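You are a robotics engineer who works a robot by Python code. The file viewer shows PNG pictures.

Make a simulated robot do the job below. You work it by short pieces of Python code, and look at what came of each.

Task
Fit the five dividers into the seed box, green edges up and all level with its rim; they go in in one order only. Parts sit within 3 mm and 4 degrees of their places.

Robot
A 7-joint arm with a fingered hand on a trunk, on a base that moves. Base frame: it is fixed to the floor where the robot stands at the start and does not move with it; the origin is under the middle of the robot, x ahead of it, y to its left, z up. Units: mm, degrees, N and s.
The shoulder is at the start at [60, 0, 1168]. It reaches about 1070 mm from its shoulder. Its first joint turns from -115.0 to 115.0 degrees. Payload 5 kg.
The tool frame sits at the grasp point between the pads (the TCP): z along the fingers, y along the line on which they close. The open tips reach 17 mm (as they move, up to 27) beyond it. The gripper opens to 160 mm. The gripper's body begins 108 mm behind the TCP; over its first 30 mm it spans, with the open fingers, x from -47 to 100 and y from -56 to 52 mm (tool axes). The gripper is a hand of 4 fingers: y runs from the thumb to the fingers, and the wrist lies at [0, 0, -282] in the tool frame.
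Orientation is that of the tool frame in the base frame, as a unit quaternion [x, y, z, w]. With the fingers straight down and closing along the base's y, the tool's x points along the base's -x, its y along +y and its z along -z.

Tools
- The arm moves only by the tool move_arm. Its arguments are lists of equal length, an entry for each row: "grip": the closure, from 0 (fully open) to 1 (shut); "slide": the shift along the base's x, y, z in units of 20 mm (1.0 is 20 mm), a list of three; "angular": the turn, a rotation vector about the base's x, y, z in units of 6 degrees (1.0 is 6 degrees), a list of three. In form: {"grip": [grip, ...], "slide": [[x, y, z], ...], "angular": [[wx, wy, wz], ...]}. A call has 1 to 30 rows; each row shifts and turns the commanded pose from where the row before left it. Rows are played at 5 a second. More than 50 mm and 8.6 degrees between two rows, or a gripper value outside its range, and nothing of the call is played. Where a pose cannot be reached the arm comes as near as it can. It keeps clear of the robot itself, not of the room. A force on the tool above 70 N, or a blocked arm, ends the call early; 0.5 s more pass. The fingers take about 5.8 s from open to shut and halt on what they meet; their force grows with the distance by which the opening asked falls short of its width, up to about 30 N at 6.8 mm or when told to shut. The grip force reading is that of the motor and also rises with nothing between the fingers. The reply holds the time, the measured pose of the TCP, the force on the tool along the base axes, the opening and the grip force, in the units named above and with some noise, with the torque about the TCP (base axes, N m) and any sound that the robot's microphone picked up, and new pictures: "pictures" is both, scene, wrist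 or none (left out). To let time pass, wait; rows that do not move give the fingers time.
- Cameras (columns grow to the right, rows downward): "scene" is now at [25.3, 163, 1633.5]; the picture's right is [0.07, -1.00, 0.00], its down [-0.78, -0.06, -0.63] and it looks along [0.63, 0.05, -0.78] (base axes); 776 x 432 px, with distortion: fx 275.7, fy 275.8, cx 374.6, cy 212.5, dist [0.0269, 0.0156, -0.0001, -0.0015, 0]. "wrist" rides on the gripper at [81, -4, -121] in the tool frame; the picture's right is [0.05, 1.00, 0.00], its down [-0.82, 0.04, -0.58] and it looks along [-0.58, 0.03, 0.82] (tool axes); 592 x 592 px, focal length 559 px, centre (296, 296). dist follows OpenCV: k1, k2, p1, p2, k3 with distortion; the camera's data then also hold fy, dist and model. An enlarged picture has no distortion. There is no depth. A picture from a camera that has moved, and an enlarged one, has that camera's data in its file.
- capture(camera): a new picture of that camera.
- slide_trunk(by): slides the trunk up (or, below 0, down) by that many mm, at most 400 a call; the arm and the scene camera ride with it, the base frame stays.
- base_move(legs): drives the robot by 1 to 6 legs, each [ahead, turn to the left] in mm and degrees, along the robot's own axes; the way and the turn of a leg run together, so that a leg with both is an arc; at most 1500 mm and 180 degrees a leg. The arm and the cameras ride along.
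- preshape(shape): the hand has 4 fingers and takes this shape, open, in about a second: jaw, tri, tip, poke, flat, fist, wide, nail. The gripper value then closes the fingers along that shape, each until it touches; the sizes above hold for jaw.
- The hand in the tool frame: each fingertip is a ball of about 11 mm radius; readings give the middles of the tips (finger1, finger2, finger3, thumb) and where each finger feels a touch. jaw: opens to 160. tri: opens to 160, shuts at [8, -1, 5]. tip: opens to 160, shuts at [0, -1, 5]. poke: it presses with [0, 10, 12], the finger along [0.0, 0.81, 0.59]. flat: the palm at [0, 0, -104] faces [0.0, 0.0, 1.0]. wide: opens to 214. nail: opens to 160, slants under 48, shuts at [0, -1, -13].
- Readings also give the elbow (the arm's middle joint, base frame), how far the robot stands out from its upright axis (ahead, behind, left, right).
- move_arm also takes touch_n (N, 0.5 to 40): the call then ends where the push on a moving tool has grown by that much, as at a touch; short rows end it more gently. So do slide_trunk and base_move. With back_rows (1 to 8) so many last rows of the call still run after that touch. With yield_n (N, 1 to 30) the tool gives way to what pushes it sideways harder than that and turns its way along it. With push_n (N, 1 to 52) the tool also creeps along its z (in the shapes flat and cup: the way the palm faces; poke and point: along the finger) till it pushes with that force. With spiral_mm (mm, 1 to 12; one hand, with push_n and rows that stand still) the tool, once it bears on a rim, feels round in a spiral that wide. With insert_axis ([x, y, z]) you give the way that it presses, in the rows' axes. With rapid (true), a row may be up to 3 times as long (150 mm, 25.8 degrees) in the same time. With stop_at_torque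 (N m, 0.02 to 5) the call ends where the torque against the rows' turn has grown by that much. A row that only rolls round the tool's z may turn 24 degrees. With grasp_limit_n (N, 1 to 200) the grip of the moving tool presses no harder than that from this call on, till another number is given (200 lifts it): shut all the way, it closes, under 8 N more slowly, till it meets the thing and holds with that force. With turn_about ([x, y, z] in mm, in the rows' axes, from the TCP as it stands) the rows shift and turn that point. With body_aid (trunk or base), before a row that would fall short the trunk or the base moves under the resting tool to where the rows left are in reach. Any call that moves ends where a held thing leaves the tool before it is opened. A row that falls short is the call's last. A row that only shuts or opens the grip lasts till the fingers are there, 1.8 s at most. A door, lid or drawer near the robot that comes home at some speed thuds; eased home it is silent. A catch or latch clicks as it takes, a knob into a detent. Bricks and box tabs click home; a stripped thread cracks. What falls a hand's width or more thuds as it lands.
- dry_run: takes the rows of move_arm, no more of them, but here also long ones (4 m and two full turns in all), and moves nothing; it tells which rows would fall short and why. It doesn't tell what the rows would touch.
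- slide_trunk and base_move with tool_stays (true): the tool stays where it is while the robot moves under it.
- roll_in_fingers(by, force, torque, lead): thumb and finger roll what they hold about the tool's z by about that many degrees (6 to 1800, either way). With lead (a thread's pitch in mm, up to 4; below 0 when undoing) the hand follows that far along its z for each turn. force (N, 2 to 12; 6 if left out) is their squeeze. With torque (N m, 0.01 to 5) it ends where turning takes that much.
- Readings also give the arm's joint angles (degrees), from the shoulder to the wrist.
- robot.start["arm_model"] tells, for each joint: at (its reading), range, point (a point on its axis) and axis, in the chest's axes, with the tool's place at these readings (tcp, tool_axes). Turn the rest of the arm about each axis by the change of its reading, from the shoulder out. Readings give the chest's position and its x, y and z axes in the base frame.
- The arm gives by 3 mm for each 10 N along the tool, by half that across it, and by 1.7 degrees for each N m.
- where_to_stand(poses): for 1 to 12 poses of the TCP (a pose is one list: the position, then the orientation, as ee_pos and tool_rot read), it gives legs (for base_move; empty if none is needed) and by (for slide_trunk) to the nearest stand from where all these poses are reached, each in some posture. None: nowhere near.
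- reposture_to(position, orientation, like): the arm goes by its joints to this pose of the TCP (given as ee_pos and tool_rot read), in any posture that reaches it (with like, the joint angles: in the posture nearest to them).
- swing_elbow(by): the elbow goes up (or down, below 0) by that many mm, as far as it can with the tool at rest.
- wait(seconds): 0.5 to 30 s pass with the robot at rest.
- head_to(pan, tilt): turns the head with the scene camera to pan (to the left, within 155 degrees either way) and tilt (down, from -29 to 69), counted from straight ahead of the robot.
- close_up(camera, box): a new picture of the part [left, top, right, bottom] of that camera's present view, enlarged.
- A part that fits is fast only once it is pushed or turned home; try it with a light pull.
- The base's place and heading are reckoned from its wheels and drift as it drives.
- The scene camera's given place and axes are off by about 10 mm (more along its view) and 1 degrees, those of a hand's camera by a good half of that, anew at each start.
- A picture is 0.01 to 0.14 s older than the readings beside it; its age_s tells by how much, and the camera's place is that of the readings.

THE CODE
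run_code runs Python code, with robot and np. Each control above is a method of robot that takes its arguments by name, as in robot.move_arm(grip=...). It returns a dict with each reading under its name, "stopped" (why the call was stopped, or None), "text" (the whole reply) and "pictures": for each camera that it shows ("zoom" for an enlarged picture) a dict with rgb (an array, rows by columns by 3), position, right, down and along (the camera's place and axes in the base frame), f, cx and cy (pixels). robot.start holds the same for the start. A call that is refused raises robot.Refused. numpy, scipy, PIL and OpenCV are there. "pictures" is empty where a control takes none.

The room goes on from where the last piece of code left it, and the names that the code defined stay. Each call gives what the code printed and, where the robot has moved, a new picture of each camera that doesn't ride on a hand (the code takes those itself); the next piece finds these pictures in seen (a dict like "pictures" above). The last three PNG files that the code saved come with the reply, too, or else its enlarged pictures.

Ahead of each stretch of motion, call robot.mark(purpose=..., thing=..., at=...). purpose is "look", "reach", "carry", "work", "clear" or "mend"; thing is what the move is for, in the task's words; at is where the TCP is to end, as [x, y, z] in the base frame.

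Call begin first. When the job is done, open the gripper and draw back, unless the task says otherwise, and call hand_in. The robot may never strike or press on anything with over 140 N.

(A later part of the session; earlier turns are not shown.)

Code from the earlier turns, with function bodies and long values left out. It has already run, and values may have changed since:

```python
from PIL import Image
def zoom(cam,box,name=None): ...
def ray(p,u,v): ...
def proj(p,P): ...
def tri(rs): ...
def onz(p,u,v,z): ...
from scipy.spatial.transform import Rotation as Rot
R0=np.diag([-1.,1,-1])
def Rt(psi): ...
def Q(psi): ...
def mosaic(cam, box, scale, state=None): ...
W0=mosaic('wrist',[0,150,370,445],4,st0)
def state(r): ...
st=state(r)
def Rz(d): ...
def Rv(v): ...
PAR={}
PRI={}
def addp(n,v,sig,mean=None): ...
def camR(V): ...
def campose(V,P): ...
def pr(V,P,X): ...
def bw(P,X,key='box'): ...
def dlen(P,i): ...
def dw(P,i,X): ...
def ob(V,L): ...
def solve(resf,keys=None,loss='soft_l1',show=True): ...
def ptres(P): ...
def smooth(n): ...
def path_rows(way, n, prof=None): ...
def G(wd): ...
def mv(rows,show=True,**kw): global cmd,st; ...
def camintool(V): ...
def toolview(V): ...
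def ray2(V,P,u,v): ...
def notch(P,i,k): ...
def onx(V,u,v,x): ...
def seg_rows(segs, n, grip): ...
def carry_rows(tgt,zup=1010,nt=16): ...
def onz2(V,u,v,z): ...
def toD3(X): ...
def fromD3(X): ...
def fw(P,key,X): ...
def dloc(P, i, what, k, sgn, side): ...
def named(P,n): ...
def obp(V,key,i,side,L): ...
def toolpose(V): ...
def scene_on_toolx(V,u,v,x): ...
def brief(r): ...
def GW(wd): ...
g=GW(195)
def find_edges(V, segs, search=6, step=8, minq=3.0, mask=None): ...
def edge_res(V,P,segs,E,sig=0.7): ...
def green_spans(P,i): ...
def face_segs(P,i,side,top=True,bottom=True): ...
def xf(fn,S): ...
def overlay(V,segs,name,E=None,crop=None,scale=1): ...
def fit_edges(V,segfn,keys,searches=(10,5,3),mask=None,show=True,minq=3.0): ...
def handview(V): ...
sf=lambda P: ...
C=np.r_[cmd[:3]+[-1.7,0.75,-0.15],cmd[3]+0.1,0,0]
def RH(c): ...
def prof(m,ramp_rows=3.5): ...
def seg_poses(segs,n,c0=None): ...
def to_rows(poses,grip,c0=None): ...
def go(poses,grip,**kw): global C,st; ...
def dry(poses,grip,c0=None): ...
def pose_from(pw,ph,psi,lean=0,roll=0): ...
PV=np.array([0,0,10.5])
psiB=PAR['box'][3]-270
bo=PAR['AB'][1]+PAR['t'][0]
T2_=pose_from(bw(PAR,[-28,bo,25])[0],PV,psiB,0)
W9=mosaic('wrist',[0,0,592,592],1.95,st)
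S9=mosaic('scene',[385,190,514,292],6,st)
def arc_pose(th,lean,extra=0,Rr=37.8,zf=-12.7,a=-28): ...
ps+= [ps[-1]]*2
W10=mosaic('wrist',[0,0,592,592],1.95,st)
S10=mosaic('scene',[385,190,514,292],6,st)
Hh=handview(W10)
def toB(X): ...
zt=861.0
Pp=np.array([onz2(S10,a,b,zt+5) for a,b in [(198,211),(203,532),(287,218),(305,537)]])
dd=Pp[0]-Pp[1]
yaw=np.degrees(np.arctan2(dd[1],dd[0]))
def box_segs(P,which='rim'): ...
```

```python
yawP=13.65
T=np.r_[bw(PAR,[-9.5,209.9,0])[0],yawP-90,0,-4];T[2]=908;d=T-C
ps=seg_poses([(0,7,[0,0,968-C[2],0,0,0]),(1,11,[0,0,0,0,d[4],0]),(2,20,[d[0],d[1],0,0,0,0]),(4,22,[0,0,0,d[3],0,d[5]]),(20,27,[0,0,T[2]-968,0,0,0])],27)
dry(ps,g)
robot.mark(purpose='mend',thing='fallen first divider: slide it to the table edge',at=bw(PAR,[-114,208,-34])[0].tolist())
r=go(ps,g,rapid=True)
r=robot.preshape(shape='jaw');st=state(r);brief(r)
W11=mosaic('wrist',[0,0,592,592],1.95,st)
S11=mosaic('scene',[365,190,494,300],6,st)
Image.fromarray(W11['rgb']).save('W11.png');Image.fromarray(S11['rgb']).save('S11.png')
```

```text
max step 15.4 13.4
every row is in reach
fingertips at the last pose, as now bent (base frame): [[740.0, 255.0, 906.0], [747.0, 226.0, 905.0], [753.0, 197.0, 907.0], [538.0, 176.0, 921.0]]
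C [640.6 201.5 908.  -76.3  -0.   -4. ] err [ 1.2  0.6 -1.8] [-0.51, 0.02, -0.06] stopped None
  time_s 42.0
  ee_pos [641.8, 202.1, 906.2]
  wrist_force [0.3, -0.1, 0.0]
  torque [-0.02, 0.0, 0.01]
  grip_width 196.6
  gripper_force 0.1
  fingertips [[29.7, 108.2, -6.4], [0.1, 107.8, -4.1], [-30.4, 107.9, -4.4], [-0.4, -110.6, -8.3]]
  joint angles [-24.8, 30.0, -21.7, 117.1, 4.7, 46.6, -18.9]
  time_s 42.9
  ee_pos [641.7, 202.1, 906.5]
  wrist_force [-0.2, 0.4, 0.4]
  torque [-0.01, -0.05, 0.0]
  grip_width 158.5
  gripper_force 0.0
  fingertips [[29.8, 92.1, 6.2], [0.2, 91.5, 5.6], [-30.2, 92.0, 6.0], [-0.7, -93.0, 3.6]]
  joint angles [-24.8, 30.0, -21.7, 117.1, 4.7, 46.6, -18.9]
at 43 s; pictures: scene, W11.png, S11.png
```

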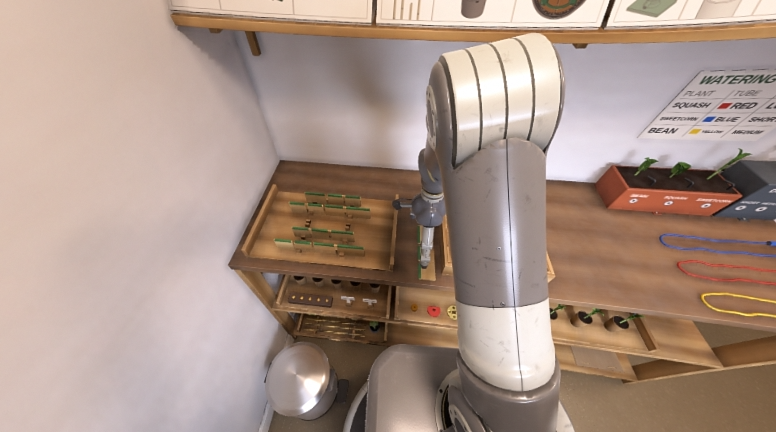

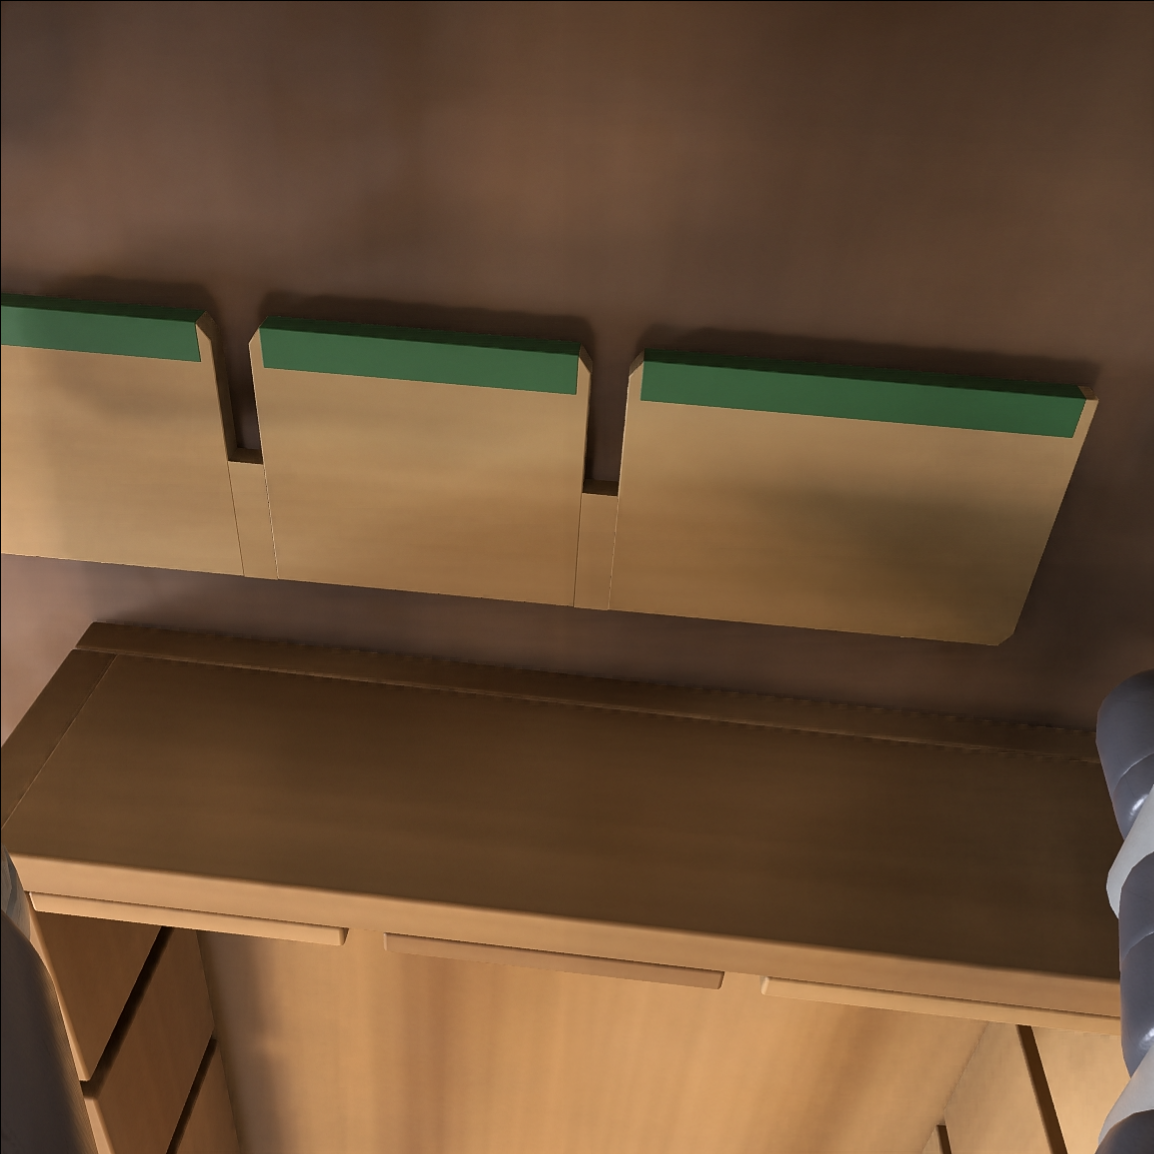

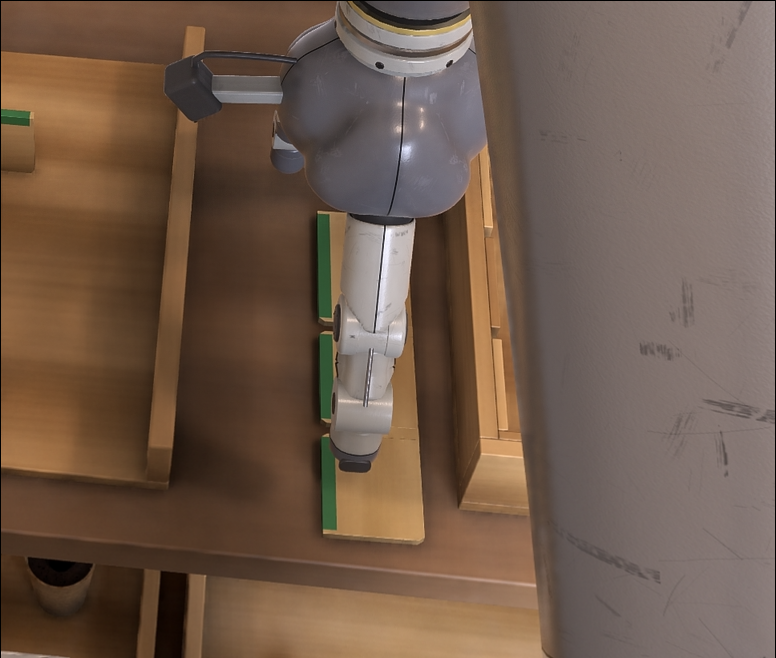

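```python
addp('F3b',list(bw(PAR,[-31.7,219.5,-55.8])[0])+[103.65,90,0],30)
sfw=lambda P: xf(lambda X:fw(P,'F3b',X),face_segs(P,3,-1))
def quickfit(V,key,i,side,L,keys=None):
    O=[(('P',key,i,w_,k,s_,side),np.array(uv)+.5) for w_,k,s_,uv in L]
    solve(lambda P:np.concatenate([pr(V,P,named(P,n))[0]-uv for n,uv in O]),keys or [key],show=False)
quickfit(W11,'F3b',3,-1,[('end',0,-1,(1097,401)),('gend',0,-1,(1073,438)),('g1',0,1,(201,362)),('nb',0,1,(244,576)),('nb',1,-1,(609,610)),('g1',1,-1,(640,400))])
E=fit_edges(W11,sfw,['F3b'],(4,3))
print('plate in box frame',toB(PAR['F3b'][:3]))
tp,tR=toolpose(W11);print('tool',tp,toB(tp),C)
def toP(X,key):
    d=PAR[key];return (np.atleast_2d(X)-d[:3])@(Rz(d[3])@Rv([d[5],0,0])@Rv([0,d[4],0]))
print('tips in plate frame',toP(np.array([[30,91,6],[0,91,6],[-30,91,6],[0,-93,4]])@tR.T+tp,'F3b'))
overlay(W11,np.vstack([sfw(PAR),xf(lambda X:bw(PAR,X),box_segs(PAR))]),'t.png')
ed=xf(lambda X:bw(PAR,X),np.array([[[-146,b,-58.3],[-146,b+20,-58.3]] for b in range(100,400,60)]+[[[-146,b,-88.3],[-146,b+20,-88.3]] for b in range(100,400,60)]))
overlay(S11,ed,'t2.png',crop=[0,450,560,658],scale=2.5)
```

```text
F3b [617.1, 206.43, 863.13, 103.76, 89.76, -0.06] +- [0.03, 0.04, 0.09, 0.03, 0.05, 0.06]
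  n 337 median |res| px 0.31
plate in box frame [-31.4 219.9 -56.2]
tool [641.6 201.5 907. ] [ -8.6 209.7 -12.3] [640.6 201.5 908.  -76.3  -0.   -4. ]
tips in plate frame [[ -31.2 -113.1   19.1]
 [ -31.5 -113.   -10.8]
 [ -31.8 -112.9  -40.8]
 [ -46.5   70.4  -10.2]]
at 43 s; pictures: t.png, t2.png
```

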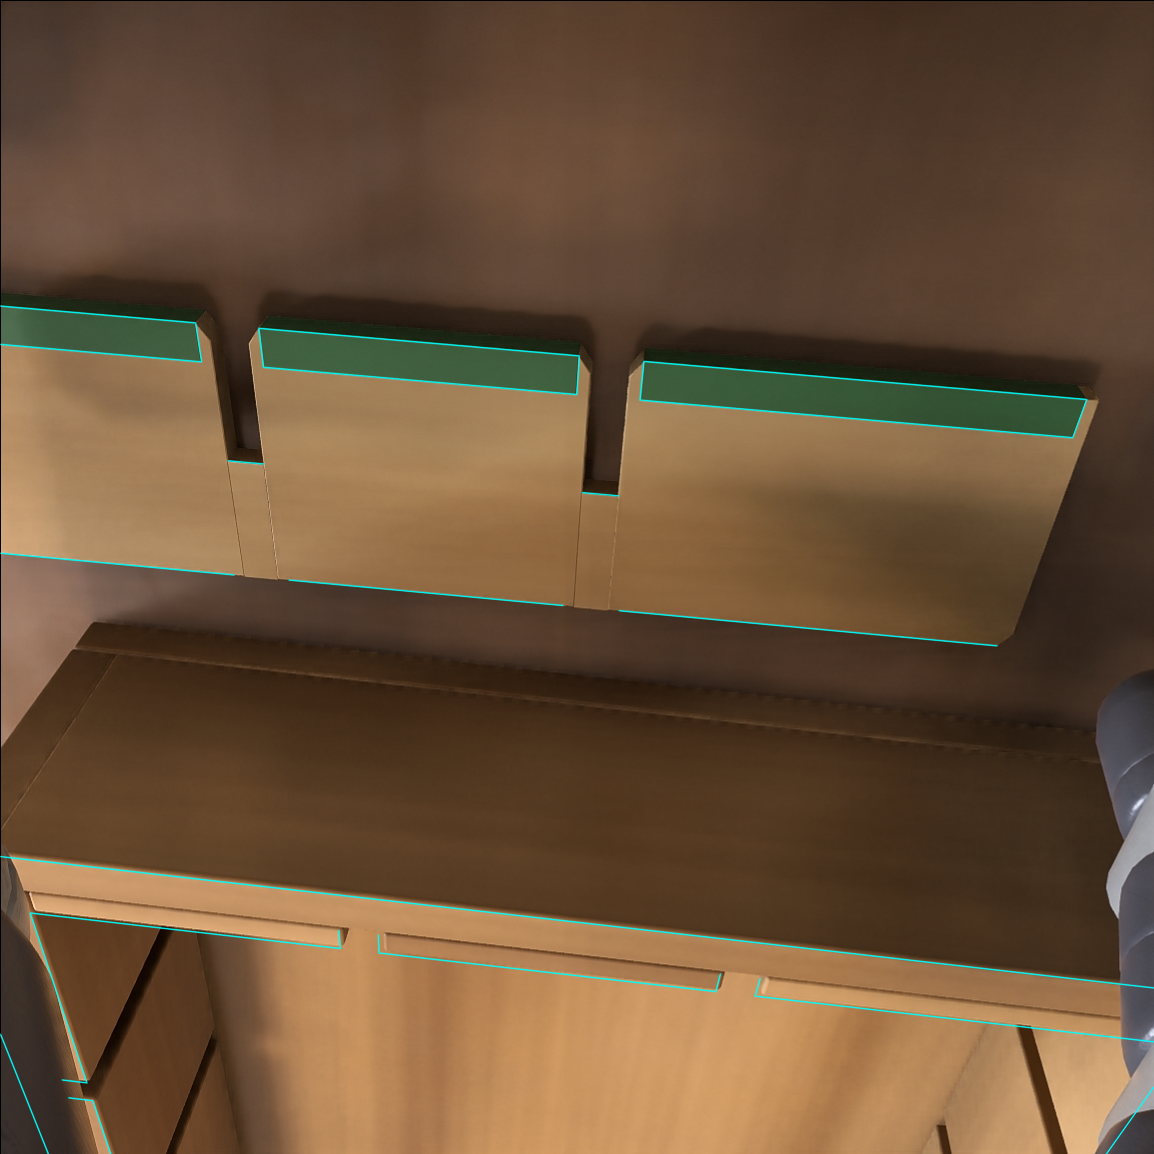

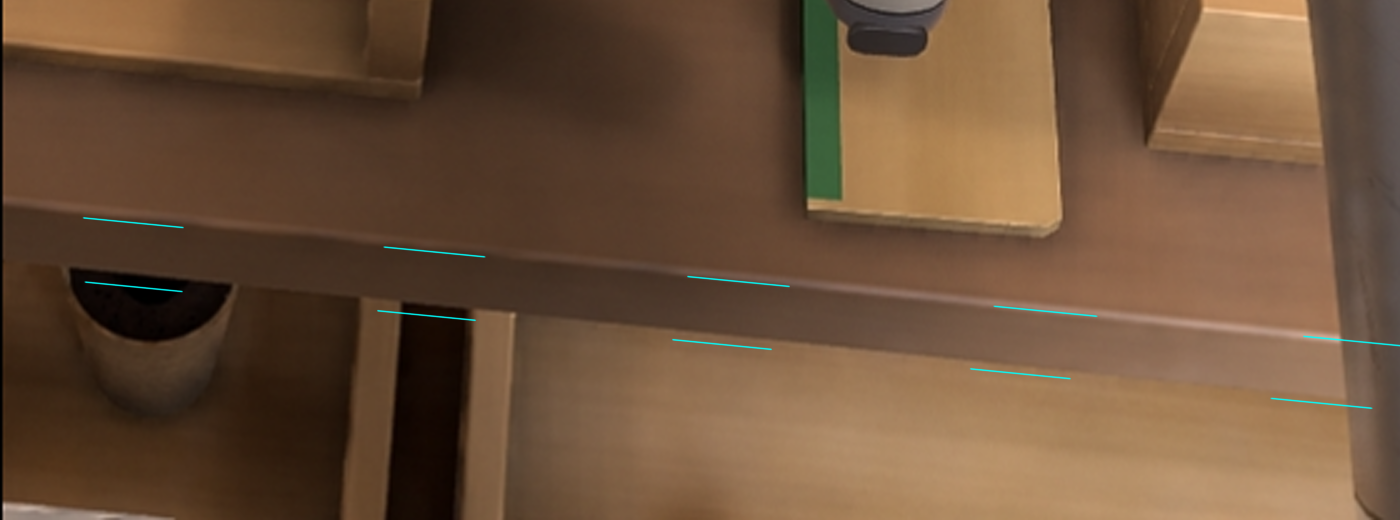

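```python
e=Rz(13.7)@np.array([-104.0,0.6,0])
ps=seg_poses([(0,5,[0,0,-21.7,0,0,0]),(5,22,[e[0],e[1],0,0,0,0])],22)
r=go(ps,0.0,pictures='wrist')
W12=mosaic('wrist',[0,0,592,592],1.95,st)
S12=mosaic('scene',[365,215,494,330],6,st)
PAR['F3b'][:3]+=e*98.5/104;PRI['F3b']=(PAR['F3b'].copy(),PRI['F3b'][1])
E=fit_edges(W12,sfw,['F3b'],(10,4,3));print(toB(PAR['F3b'][:3]))
overlay(W12,sfw(PAR),'t.png');overlay(S12,np.vstack([sfw(PAR),ed]),'t2.png')
```

```text
C [539.5 177.4 886.3 -76.3  -0.   -4. ] err [ 2.2 -0.4 -0.9] [-0.39, -0.21, 0.01] stopped None
  time_s 47.5
  ee_pos [541.7, 177.0, 885.4]
  wrist_force [0.4, -0.4, -0.5]
  torque [-0.02, -0.07, 0.0]
  grip_width 159.8
  gripper_force 0.1
  fingertips [[29.5, 90.4, 6.9], [-0.1, 91.4, 5.6], [-30.1, 90.8, 6.7], [1.1, -93.2, 4.6]]
  joint angles [-27.5, 22.8, -20.6, 135.2, 8.8, 32.9, -14.5]
F3b [522.59, 182.38, 862.45, 101.28, 93.22, 4.2] +- [0.06, 0.15, 0.27, 0.06, 0.15, 0.08]
  n 206 median |res| px 0.26
[-128.9  217.   -56.9]
at 48 s; pictures: scene, t.png, t2.png
```

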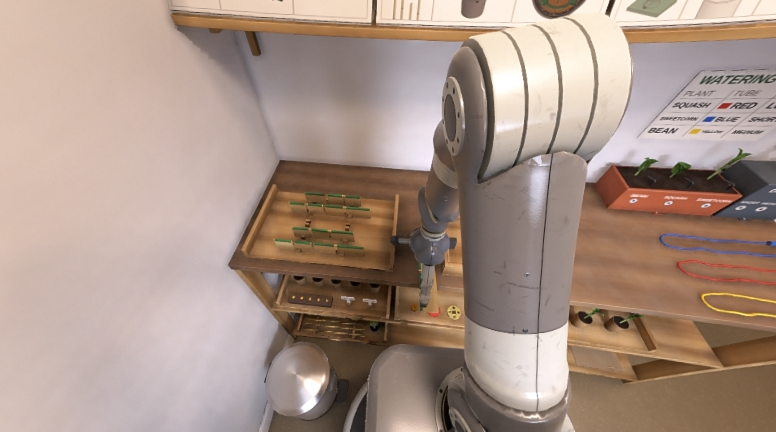

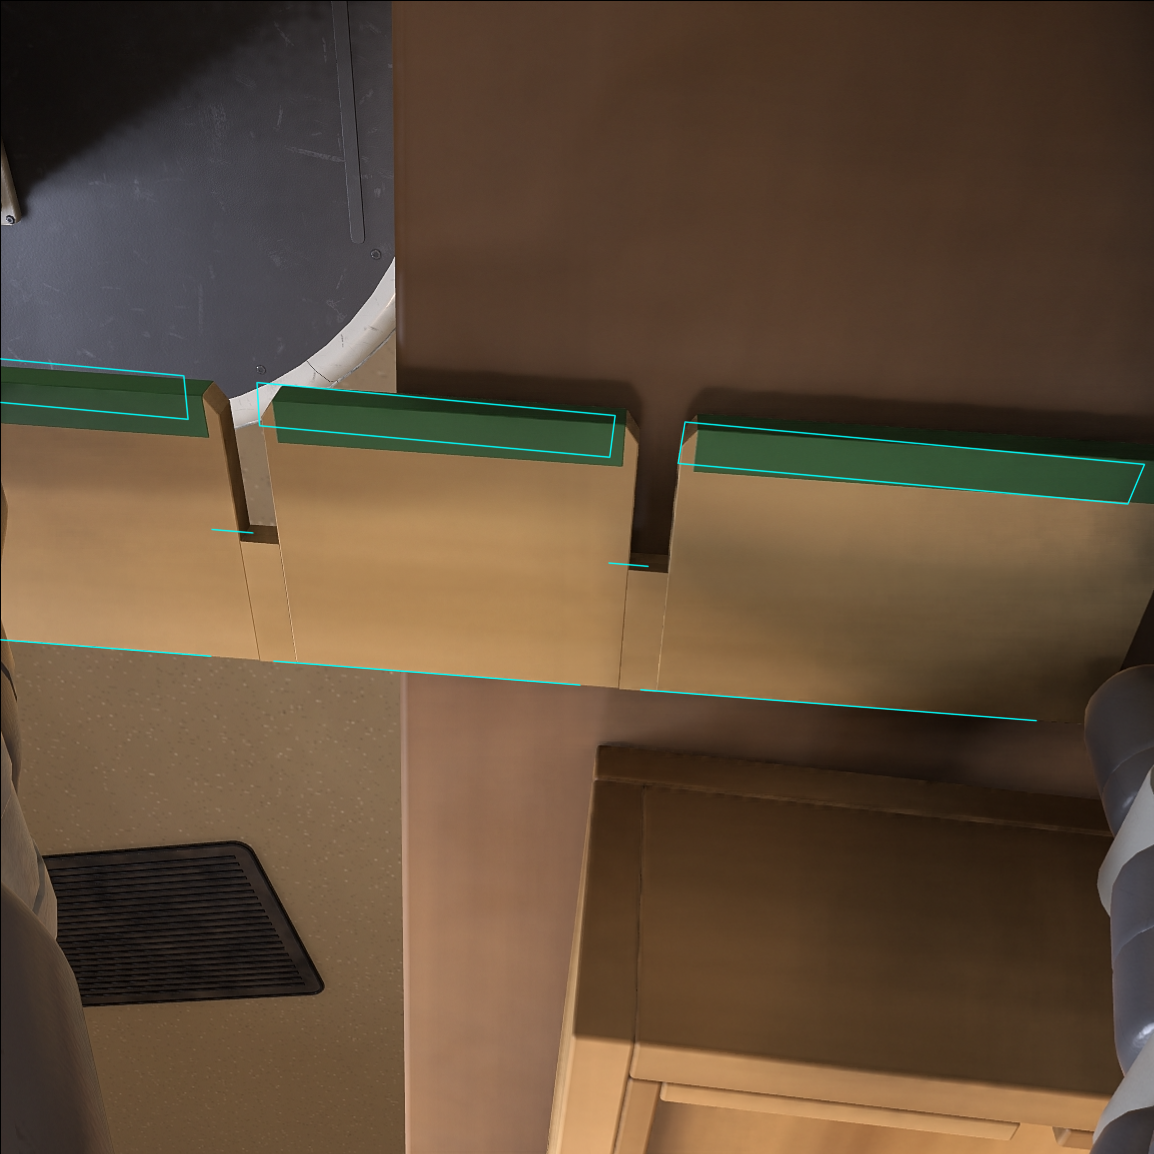

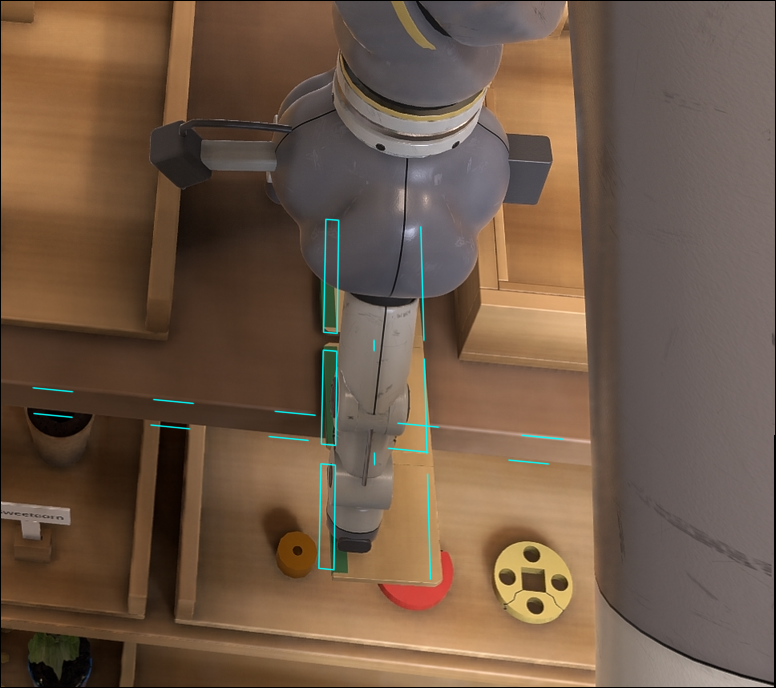

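```python
quickfit(W12,'F3b',3,-1,[('g1',0,1,(208,437)),('g1',0,-1,(278,442)),('nb',0,1,(259,660)),('nb',1,-1,(657,690)),('g1',1,-1,(693,471)),('g1',1,1,(623,466))])
E=fit_edges(W12,sfw,['F3b'],(4,3));print(toB(PAR['F3b'][:3]))
zt=PAR['F3b'][2]-2.5
eg=np.array([onz2(W12,a,b,zt) for a,b in [(391,20),(397,380),(401,700),(405,1140)]]);print('edge',toB(eg),toP(eg,'F3b'))
tp,tR=toolpose(W12)
def scene_on_tooly(V,u,v,y):
    o,d=ray2(V,PAR,u,v);o=tR.T@(o-tp);d=tR.T@d;return o+d*(y-o[1])/d[1]
for y in (10,15,20):
    print(y,[scene_on_tooly(S12,*a) for a in [(551,137,y),(552,167,-y),(544,204,-y)]])
print('cam',[scene_on_tooly(S12,*a) for a in [(149,138,0),(180,187,-13)]])
zz=zoom('scene',[410,205,480,265],'t.png')
```

```text
F3b [524.62, 181.99, 864.17, 104.98, 89.64, -0.06] +- [0.03, 0.07, 0.12, 0.04, 0.06, 0.06]
  n 337 median |res| px 0.21
[-127.   216.2  -55.1]
edge [[-144.4  265.8  -57.6]
 [-144.5  217.8  -57.6]
 [-144.9  154.4  -57.6]
 [-146.2   -1.3  -57.6]] [[   2.8   15.3   50.4]
 [   2.5   17.4    2.3]
 [   2.1   20.5  -61. ]
 [   1.1   28.3 -216.5]]
10 [array([ -66.6,   10. , -151. ]), array([ -63.6,  -10. , -156.1]), array([ -65.9,  -10. , -130. ])]
15 [array([ -68.5,   15. , -144.7]), array([ -61.6,  -15. , -162.6]), array([ -63.9,  -15. , -136.8])]
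20 [array([ -70.4,   20. , -138.4]), array([ -59.7,  -20. , -169.1]), array([ -61.9,  -20. , -143.5])]
cam [array([ 104.3,    0. , -144.1]), array([  89.5,  -13. , -127.9])]
at 48 s; pictures: t.png
```

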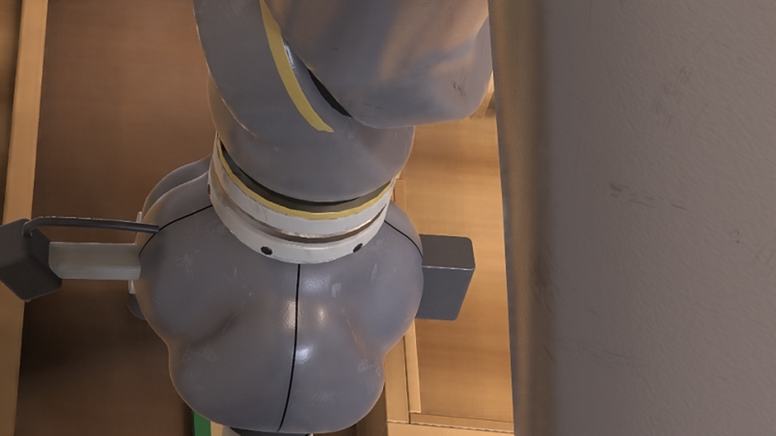

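```python
psiG=PAR['F3b'][3]-90+10
PIN=np.array([0,-0.7,-5.0])      # pinch centre in the hand frame
gp=fw(PAR,'F3b',[0,62.6,-18])[0];gp[2]=863.6
TG=pose_from(gp,PIN,psiG,0,-85.3)
TP=TG.copy();TP[:3]+=Rz(psiG)@np.array([0,50,0]);TP[2]+=0;print(TG,TP,toB(TP[:3]))
d=TP-C
ps=seg_poses([(0,2,[2,0.5,0,0,0,0]),(0,7,[0,0,965-C[2],0,0,0]),(4,19,[d[0]-2,d[1]-0.5,0,0,0,0]),(3,19,[0,0,0,d[3],0,0]),(8,24,[0,0,0,0,0,d[5]]),(20,30,[0,0,TP[2]-965,0,0,0])],30)
gr=np.clip((np.arange(30)-2)/26,0,G(20))
dry(ps,gr)
KP=np.array([[-66,0,-130],[-66,0,-156],[-50,50,-110],[-41,35,6],[104,0,-144],[-55,0,-282],[0,55,-282]])
for i in range(8,30,3): print(i,toB(KP@(RH(ps[i])@R0).T+ps[i][:3])[:,[0,2]].round().tolist())
```

```text
[466.7 153.  863.3  25.    0.  -85.3] [445.6 198.3 863.3  25.    0.  -85.3] [-200.6  249.3  -56. ]
max step 20.2 10.1
every row is in reach
fingertips at the last pose, as now bent (base frame): [[419.0, 186.0, 772.0], [446.0, 199.0, 772.0], [473.0, 212.0, 773.0], [451.0, 186.0, 956.0]]
8 [[-90.0, 175.0], [-88.0, 201.0], [-60.0, 151.0], [-85.0, 37.0], [-189.0, 189.0], [-86.0, 327.0], [-74.0, 322.0]]
11 [[-81.0, 168.0], [-77.0, 193.0], [-74.0, 133.0], [-109.0, 28.0], [-225.0, 181.0], [-65.0, 312.0], [-86.0, 293.0]]
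14 [[-107.0, 148.0], [-105.0, 168.0], [-120.0, 101.0], [-139.0, 19.0], [-275.0, 159.0], [-107.0, 267.0], [-156.0, 233.0]]
17 [[-157.0, 116.0], [-161.0, 130.0], [-175.0, 63.0], [-162.0, 13.0], [-326.0, 124.0], [-194.0, 198.0], [-253.0, 152.0]]
20 [[-163.0, 75.0], [-169.0, 81.0], [-177.0, 22.0], [-161.0, 9.0], [-332.0, 79.0], [-206.0, 112.0], [-262.0, 58.0]]
23 [[-164.0, 20.0], [-170.0, 22.0], [-176.0, -31.0], [-160.0, -26.0], [-333.0, 21.0], [-207.0, 33.0], [-262.0, -22.0]]
26 [[-164.0, -24.0], [-170.0, -22.0], [-176.0, -75.0], [-160.0, -70.0], [-333.0, -23.0], [-207.0, -12.0], [-262.0, -66.0]]
29 [[-164.0, -45.0], [-170.0, -43.0], [-176.0, -97.0], [-160.0, -91.0], [-333.0, -44.0], [-207.0, -33.0], [-262.0, -88.0]]
at 48 s; pictures: scene
```

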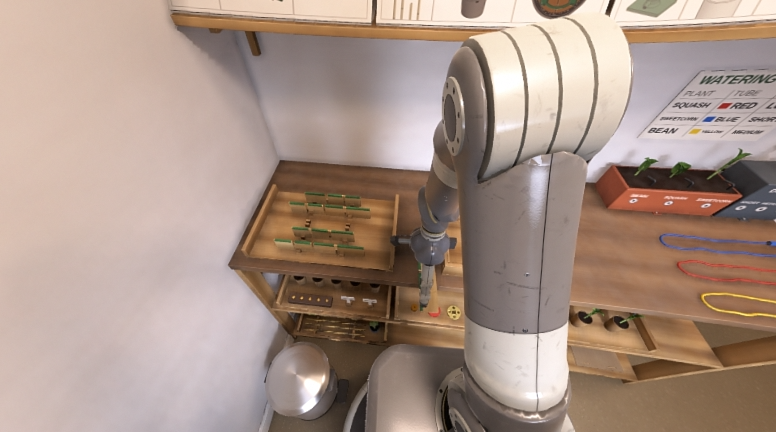

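```python
robot.mark(purpose='mend',thing='fallen first divider: pinch it at the table edge',at=TG[:3].tolist())
r=go(ps,gr,rapid=True,pictures='wrist')
W13=mosaic('wrist',[0,0,592,592],1.95,st)
overlay(W13,sfw(PAR),'t.png')
zz=zoom('scene',[250,220,480,350],'t2.png')
```

```text
C [445.6 198.3 863.3  25.   -0.  -85.3] err [ 0.6 -0.8  0.6] [-0.03, -0.07, 0.53] stopped None
  time_s 53.9
  ee_pos [446.2, 197.5, 863.9]
  wrist_force [-0.1, 0.3, 0.7]
  torque [0.01, 0.01, -0.02]
  grip_width 20.3
  gripper_force 0.1
  fingertips [[30.0, 20.1, 6.2], [0.3, 20.8, 6.5], [-30.7, 19.2, 5.8], [0.5, -22.9, 3.9]]
  joint angles [-71.1, 68.6, -10.4, 110.3, -62.0, 97.7, -38.7]
at 54 s; pictures: scene, t.png, t2.png
```

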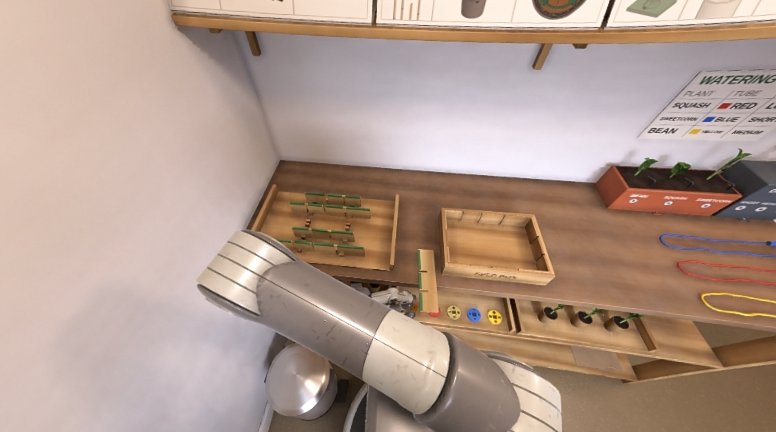

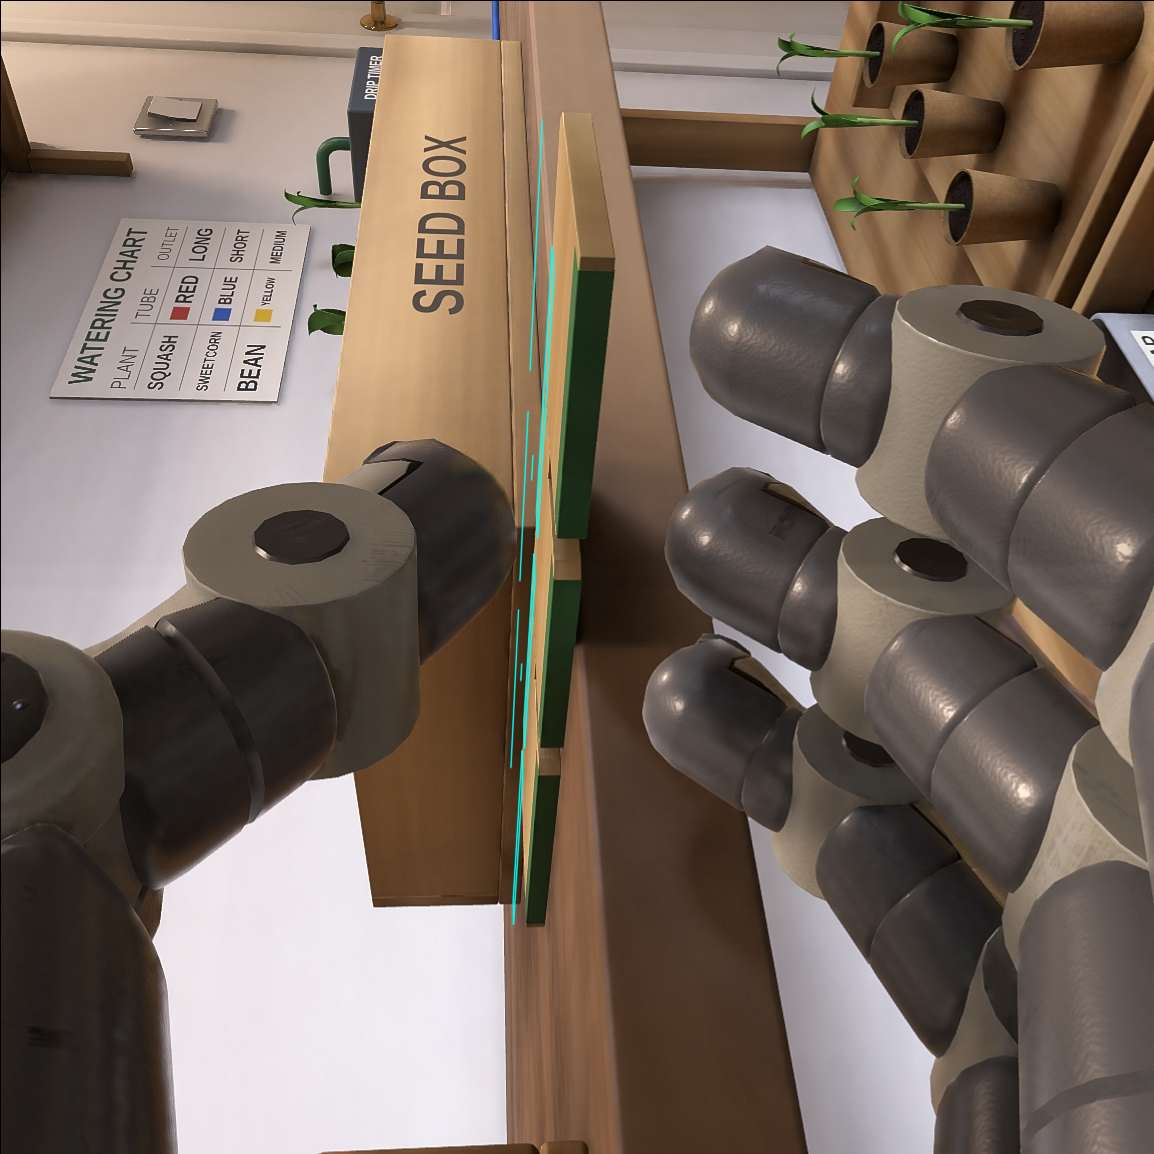

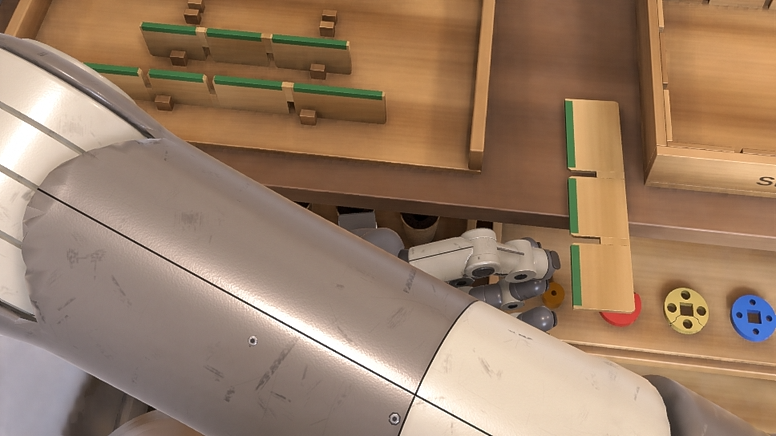

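```python
_dloc=dloc
def dloc(P,i,what,k,sgn,side):
    if what=='bc': return [side*P['th'][0]/2,sgn*dlen(P,i),-P['Hd'][0]+3]
    return _dloc(P,i,what,k,sgn,side)
def fit2(V,key,i,L,show=True):
    O=[(('P',key,i,w_,k,s_,sd),np.array(uv)+.5) for w_,k,s_,a,b in L for sd,uv in((-1,a),(1,b)) if uv is not None]
    f=lambda P:np.concatenate([pr(V,P,named(P,n))[0]-uv for n,uv in O])
    solve(f,[key],show=show);print('rms',np.sqrt((f(PAR)**2).mean()))
H13=handview(W13)
addp('H3',[60,0,-45,90,0,0],50)
fit2(H13,'H3',3,[('end',0,1,(579,257),(614,259)),('gend0',0,1,(578,271),(613,272)),('g0',0,1,(556,538),(587,539)),('g0',0,-1,(553,580),(580,581)),('g0',1,1,(538,747),(561,748)),('g0',1,-1,(537,775),(559,776)),('end',0,-1,(526,925),(544,926)),('bc',0,1,(562,112),(591,113))])
tips=np.array([[30,20.5,6],[0,20.5,6],[-30,20.5,6],[0,-22.7,4]])@R0
print(toP(tips,'H3'),toP(PIN,'H3'))
print(toolpose(W13)[0])
```

```text
H3 [65.8, -2.86, -45.89, 89.26, 4.53, 10.88] +- [0.14, 0.07, 0.23, 0.05, 0.17, 0.09]
rms 0.7348492442932854
[[ 20.4 101.9  22.7]
 [ 20.3  72.4  28.4]
 [ 20.3  43.   34.1]
 [-22.9  72.3  27. ]] [[-0.9 72.4 27.7]]
[444.3 195.8 861.6]
at 54 s; pictures: none, as the robot has not moved
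```

```python
d=np.array([0,0,-0.5])+(-9.2)*np.array([-0.966,-0.259,0])-46*np.array([-0.259,0.966,0])
ps=seg_poses([(0,9,[*d,0,0,0])],9)
r=go(ps,[G(20)]*6+[G(13)]*3,pictures='wrist')
Image.fromarray(r['pictures']['wrist']['rgb']).save('w0.png')
if np.linalg.norm(r['wrist_force'])<2.5 and 'touch' not in r:
    gH=G(3.3)
    r=go([C,C],gH,grasp_limit_n=6,pictures='wrist')
    W14=mosaic('wrist',[140,0,444,592],1.95,st);Image.fromarray(W14['rgb']).save('W14.png')
```

```text
C [466.4 156.3 862.8  25.   -0.  -85.3] err [0.9 0.1 0.3] [-0.01, -0.16, 0.61] stopped None
  time_s 56.2
  ee_pos [467.3, 156.4, 863.1]
  wrist_force [-0.3, 0.5, 0.3]
  torque [-0.02, -0.01, 0.04]
  grip_width 14.0
  gripper_force 0.1
  fingertips [[30.5, 16.8, 6.1], [0.3, 17.3, 4.9], [-29.3, 16.6, 6.5], [-0.7, -16.8, 2.9]]
  joint angles [-68.4, 68.4, -11.6, 115.5, -62.7, 90.8, -33.5]
C [466.4 156.3 862.8  25.   -0.  -85.3] err [0.8 0.1 0.4] [-0.01, -0.16, 0.61] stopped None
  time_s 57.4
  ee_pos [467.2, 156.4, 863.2]
  wrist_force [0.4, -0.6, -0.2]
  mean force [-0.17, -0.32, 0.1]
  torque [0.04, -0.02, 0.0]
  grip_width 6.8
  gripper_force 6.1
  fingertips [[30.5, 13.1, 5.6], [0.3, 12.2, 6.5], [-29.9, 13.8, 5.1], [-0.2, -13.0, 3.3]]
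  touch [[30.6, 3.0, 5.3], [0.4, 2.8, 4.8], [-30.1, 2.6, 4.6], [0.1, -1.8, 4.2]]
  joint angles [-68.4, 68.4, -11.6, 115.5, -62.7, 90.8, -33.4]
at 57 s; pictures: scene, w0.png, W14.png
```

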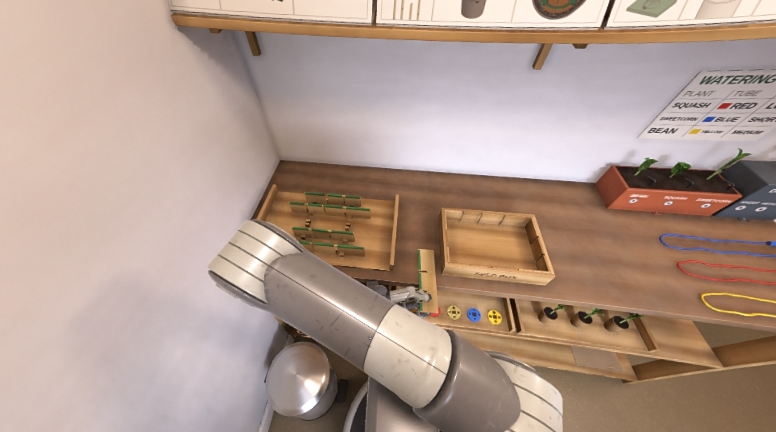

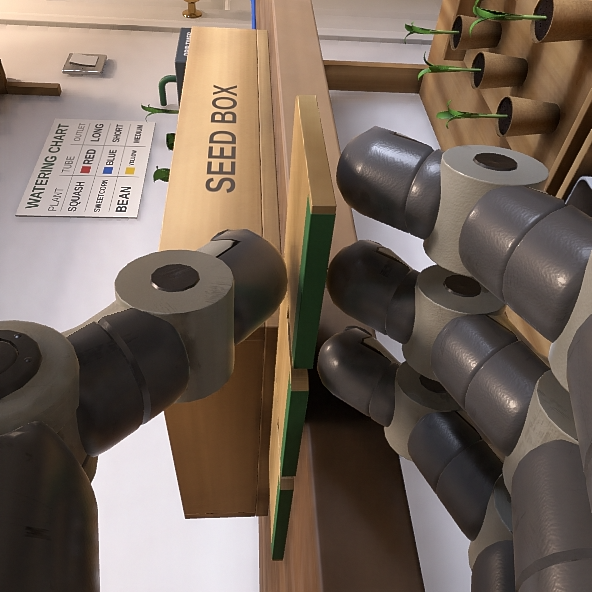

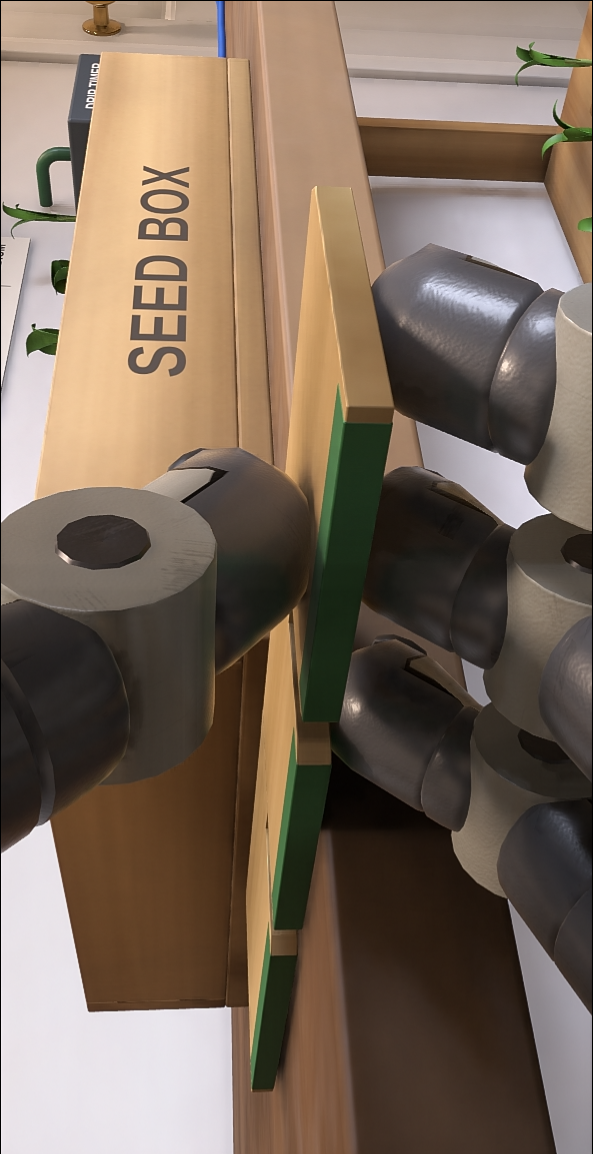

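```python
H14=handview(W14)
fit2(H14,'H3',3,[('end',0,1,(344,406),(393,409)),('gend0',0,1,(343,422),(392,424)),('g0',0,1,(304,721),(343,722)),('g0',0,-1,(297,764),(331,766)),('g0',1,1,(274,929),(301,930)),('g0',1,-1,(270,955),(296,955)),('end',0,-1,(252,1091),(273,1092)),('bc',0,1,(312,186),(351,187))])
def top_segs(P,i):
    x=P['th'][0]/2;S=[]
    for a,b in green_spans(P,i): S+=[[[x,a,0],[x,b,0]],[[-x,a,0],[-x,b,0]],[[-x,a,0],[x,a,0]],[[-x,b,0],[x,b,0]]]
    return np.array(S)
def end_segs(P,i,sg_):
    x=P['th'][0]/2;L=sg_*dlen(P,i);H=P['Hd'][0]-3
    return np.array([[[x,L,0],[x,L,-H]],[[-x,L,0],[-x,L,-H]],[[-x,L,-H],[x,L,-H]]])
sf=lambda P: xf(lambda X:fw(P,'H3',X),np.vstack([top_segs(P,3),end_segs(P,3,1)]))
E=fit_edges(H14,sf,['H3'],(4,3))
def RP(d): return Rz(d[3])@Rv([d[5],0,0])@Rv([0,d[4],0])
def c_from(R,p,near):
    z,y,x=Rot.from_matrix(R).as_euler('ZYX',degrees=True);z+=360*np.round((near-z)/360);return np.r_[p,z,-y,x]
# hinge about the divider's lower edge
Rh0=RH(C);C0=C.copy();hp=Rh0@fw(PAR,'H3',[2.5,0,-50])[0]+C[:3];ax=Rz(15)@np.array([1.,0,0]);print(hp)
def hinge(ang,lift,shift=(0,0,0)):
    Rr=Rv(ax*ang);return c_from(Rr@Rh0,hp+Rr@(C0[:3]-hp)+[0,0,lift]+np.array(shift),25)
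ps=[hinge(a,l) for a,l in [(1,0.8),(3,2),(6,3.2),(9,4.2),(10,4.5),(10,4.5)]]
r=go(ps,gH,pictures='wrist')
W15=mosaic('wrist',[140,0,444,592],1.95,st);H15=handview(W15);overlay(H15,sf(PAR),'t.png')
```

```text
H3 [64.76, 0.27, 1.25, 88.62, 4.98, 11.05] +- [0.13, 0.06, 0.15, 0.04, 0.15, 0.07]
rms 1.1667260096761825
H3 [64.74, 0.26, 1.32, 88.55, 4.75, 11.0] +- [0.09, 0.01, 0.09, 0.01, 0.04, 0.05]
  n 223 median |res| px 0.48
[536.5 136.3 860. ]
C [466.6 155.2 873.8  24.8   1.7 -75.4] err [ 0.1 -1.7  0.2] [-0.13, -0.3, 0.2] stopped None
  time_s 58.9
  ee_pos [466.7, 153.5, 874.0]
  wrist_force [-0.1, -0.3, -1.0]
  torque [0.0, 0.04, -0.01]
  grip_width 5.7
  gripper_force 6.0
  fingertips [[30.5, 12.0, 5.9], [0.1, 13.0, 5.1], [-29.8, 13.4, 5.5], [-0.2, -13.0, 3.3]]
  touch [[30.3, 3.0, 4.8], [0.6, 2.9, 5.0], [-30.8, 4.8, 5.1], [-0.5, -1.6, 3.9]]
  joint angles [-66.1, 59.0, -10.6, 122.2, -61.5, 82.0, -28.3]
at 59 s; pictures: scene, t.png
```

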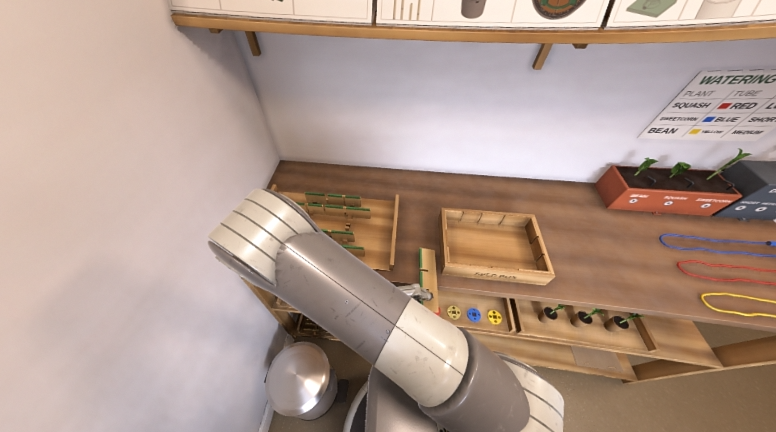

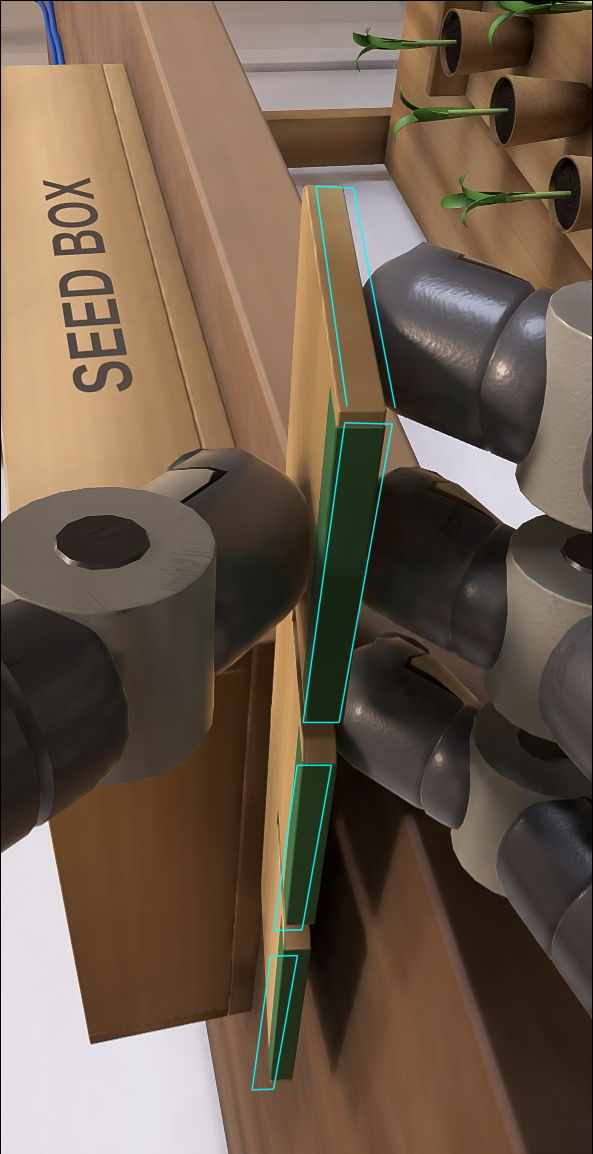

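```python
fit2(H15,'H3',3,[('end',0,1,(336,411),(385,413)),('g0',0,1,(308,723),(340,724)),('g0',0,-1,(301,764),(336,766)),('g0',1,1,(287,924),(314,925)),('g0',1,-1,(284,950),(309,951)),('end',0,-1,(271,1081),(292,1082)),('bc',0,1,(303,184),(343,185))])
n=19
an=10+80*np.cumsum(np.r_[prof(13),np.zeros(n-13)]);sh=np.cumsum(np.r_[np.zeros(8),prof(n-8)])
lf=4.5+6*np.cumsum(np.r_[np.zeros(10),prof(n-10)])
sv=Rz(12.6)@np.array([95.,12,0])
ps=[hinge(a,l,sv*s_) for a,l,s_ in zip(an,lf,sh)]
dry(ps,gH)
robot.mark(purpose='mend',thing='first divider: tilt it upright',at=ps[-1][:3].tolist())
r=go(ps,gH,pictures='wrist')
W16=mosaic('wrist',[140,0,444,592],1.95,st);H16=handview(W16);overlay(H16,sf(PAR),'t.png')
zz=zoom('scene',[370,205,500,300],'t2.png')
```

```text
H3 [64.57, 1.96, 0.7, 90.19, 4.89, 12.05] +- [0.12, 0.06, 0.16, 0.04, 0.17, 0.07]
rms 1.0598205907700053
max step 12.2 8.1
would fall short: row 7, 8, 9, 10, 11 (row 7: joint 4 at its end (1 is at the shoulder); short by 3.0 mm and 4.0 degrees; another posture of the arm reaches the last pose; with body_aid the robot looks for a place from which the rows are in reach)
fingertips at the last pose, as now bent (base frame): [[536.0, 154.0, 898.0], [564.0, 162.0, 904.0], [593.0, 170.0, 909.0], [571.0, 137.0, 904.0]]
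C [566.9 149.8 908.   15.   10.    4.7] err [-95.9  -7.5 -12.4] [-38.68, -10.68, -0.23] stopped None
  time_s 60.7
  ee_pos [471.0, 142.3, 895.6]
  wrist_force [-0.3, 0.0, -0.6]
  torque [-0.04, 0.0, 0.0]
  grip_width 5.8
  gripper_force 5.5
  fingertips [[30.5, 12.0, 5.9], [0.1, 13.0, 5.5], [-29.4, 11.8, 5.7], [-0.2, -13.0, 3.3]]
  touch [[30.4, 3.1, 5.0], [0.6, 3.1, 5.0], [-30.0, 3.3, 4.0], [0.2, -2.7, 4.0]]
  joint angles [-53.2, 24.8, -11.7, 146.8, -62.2, 43.1, -14.5]
  ! out of reach, approached as far as the arm can row 7 (row 7: joint 4 at its end (1 is at the shoulder); short by 4.0 mm and 4.0 degrees)
at 61 s; pictures: scene, t.png, t2.png
```

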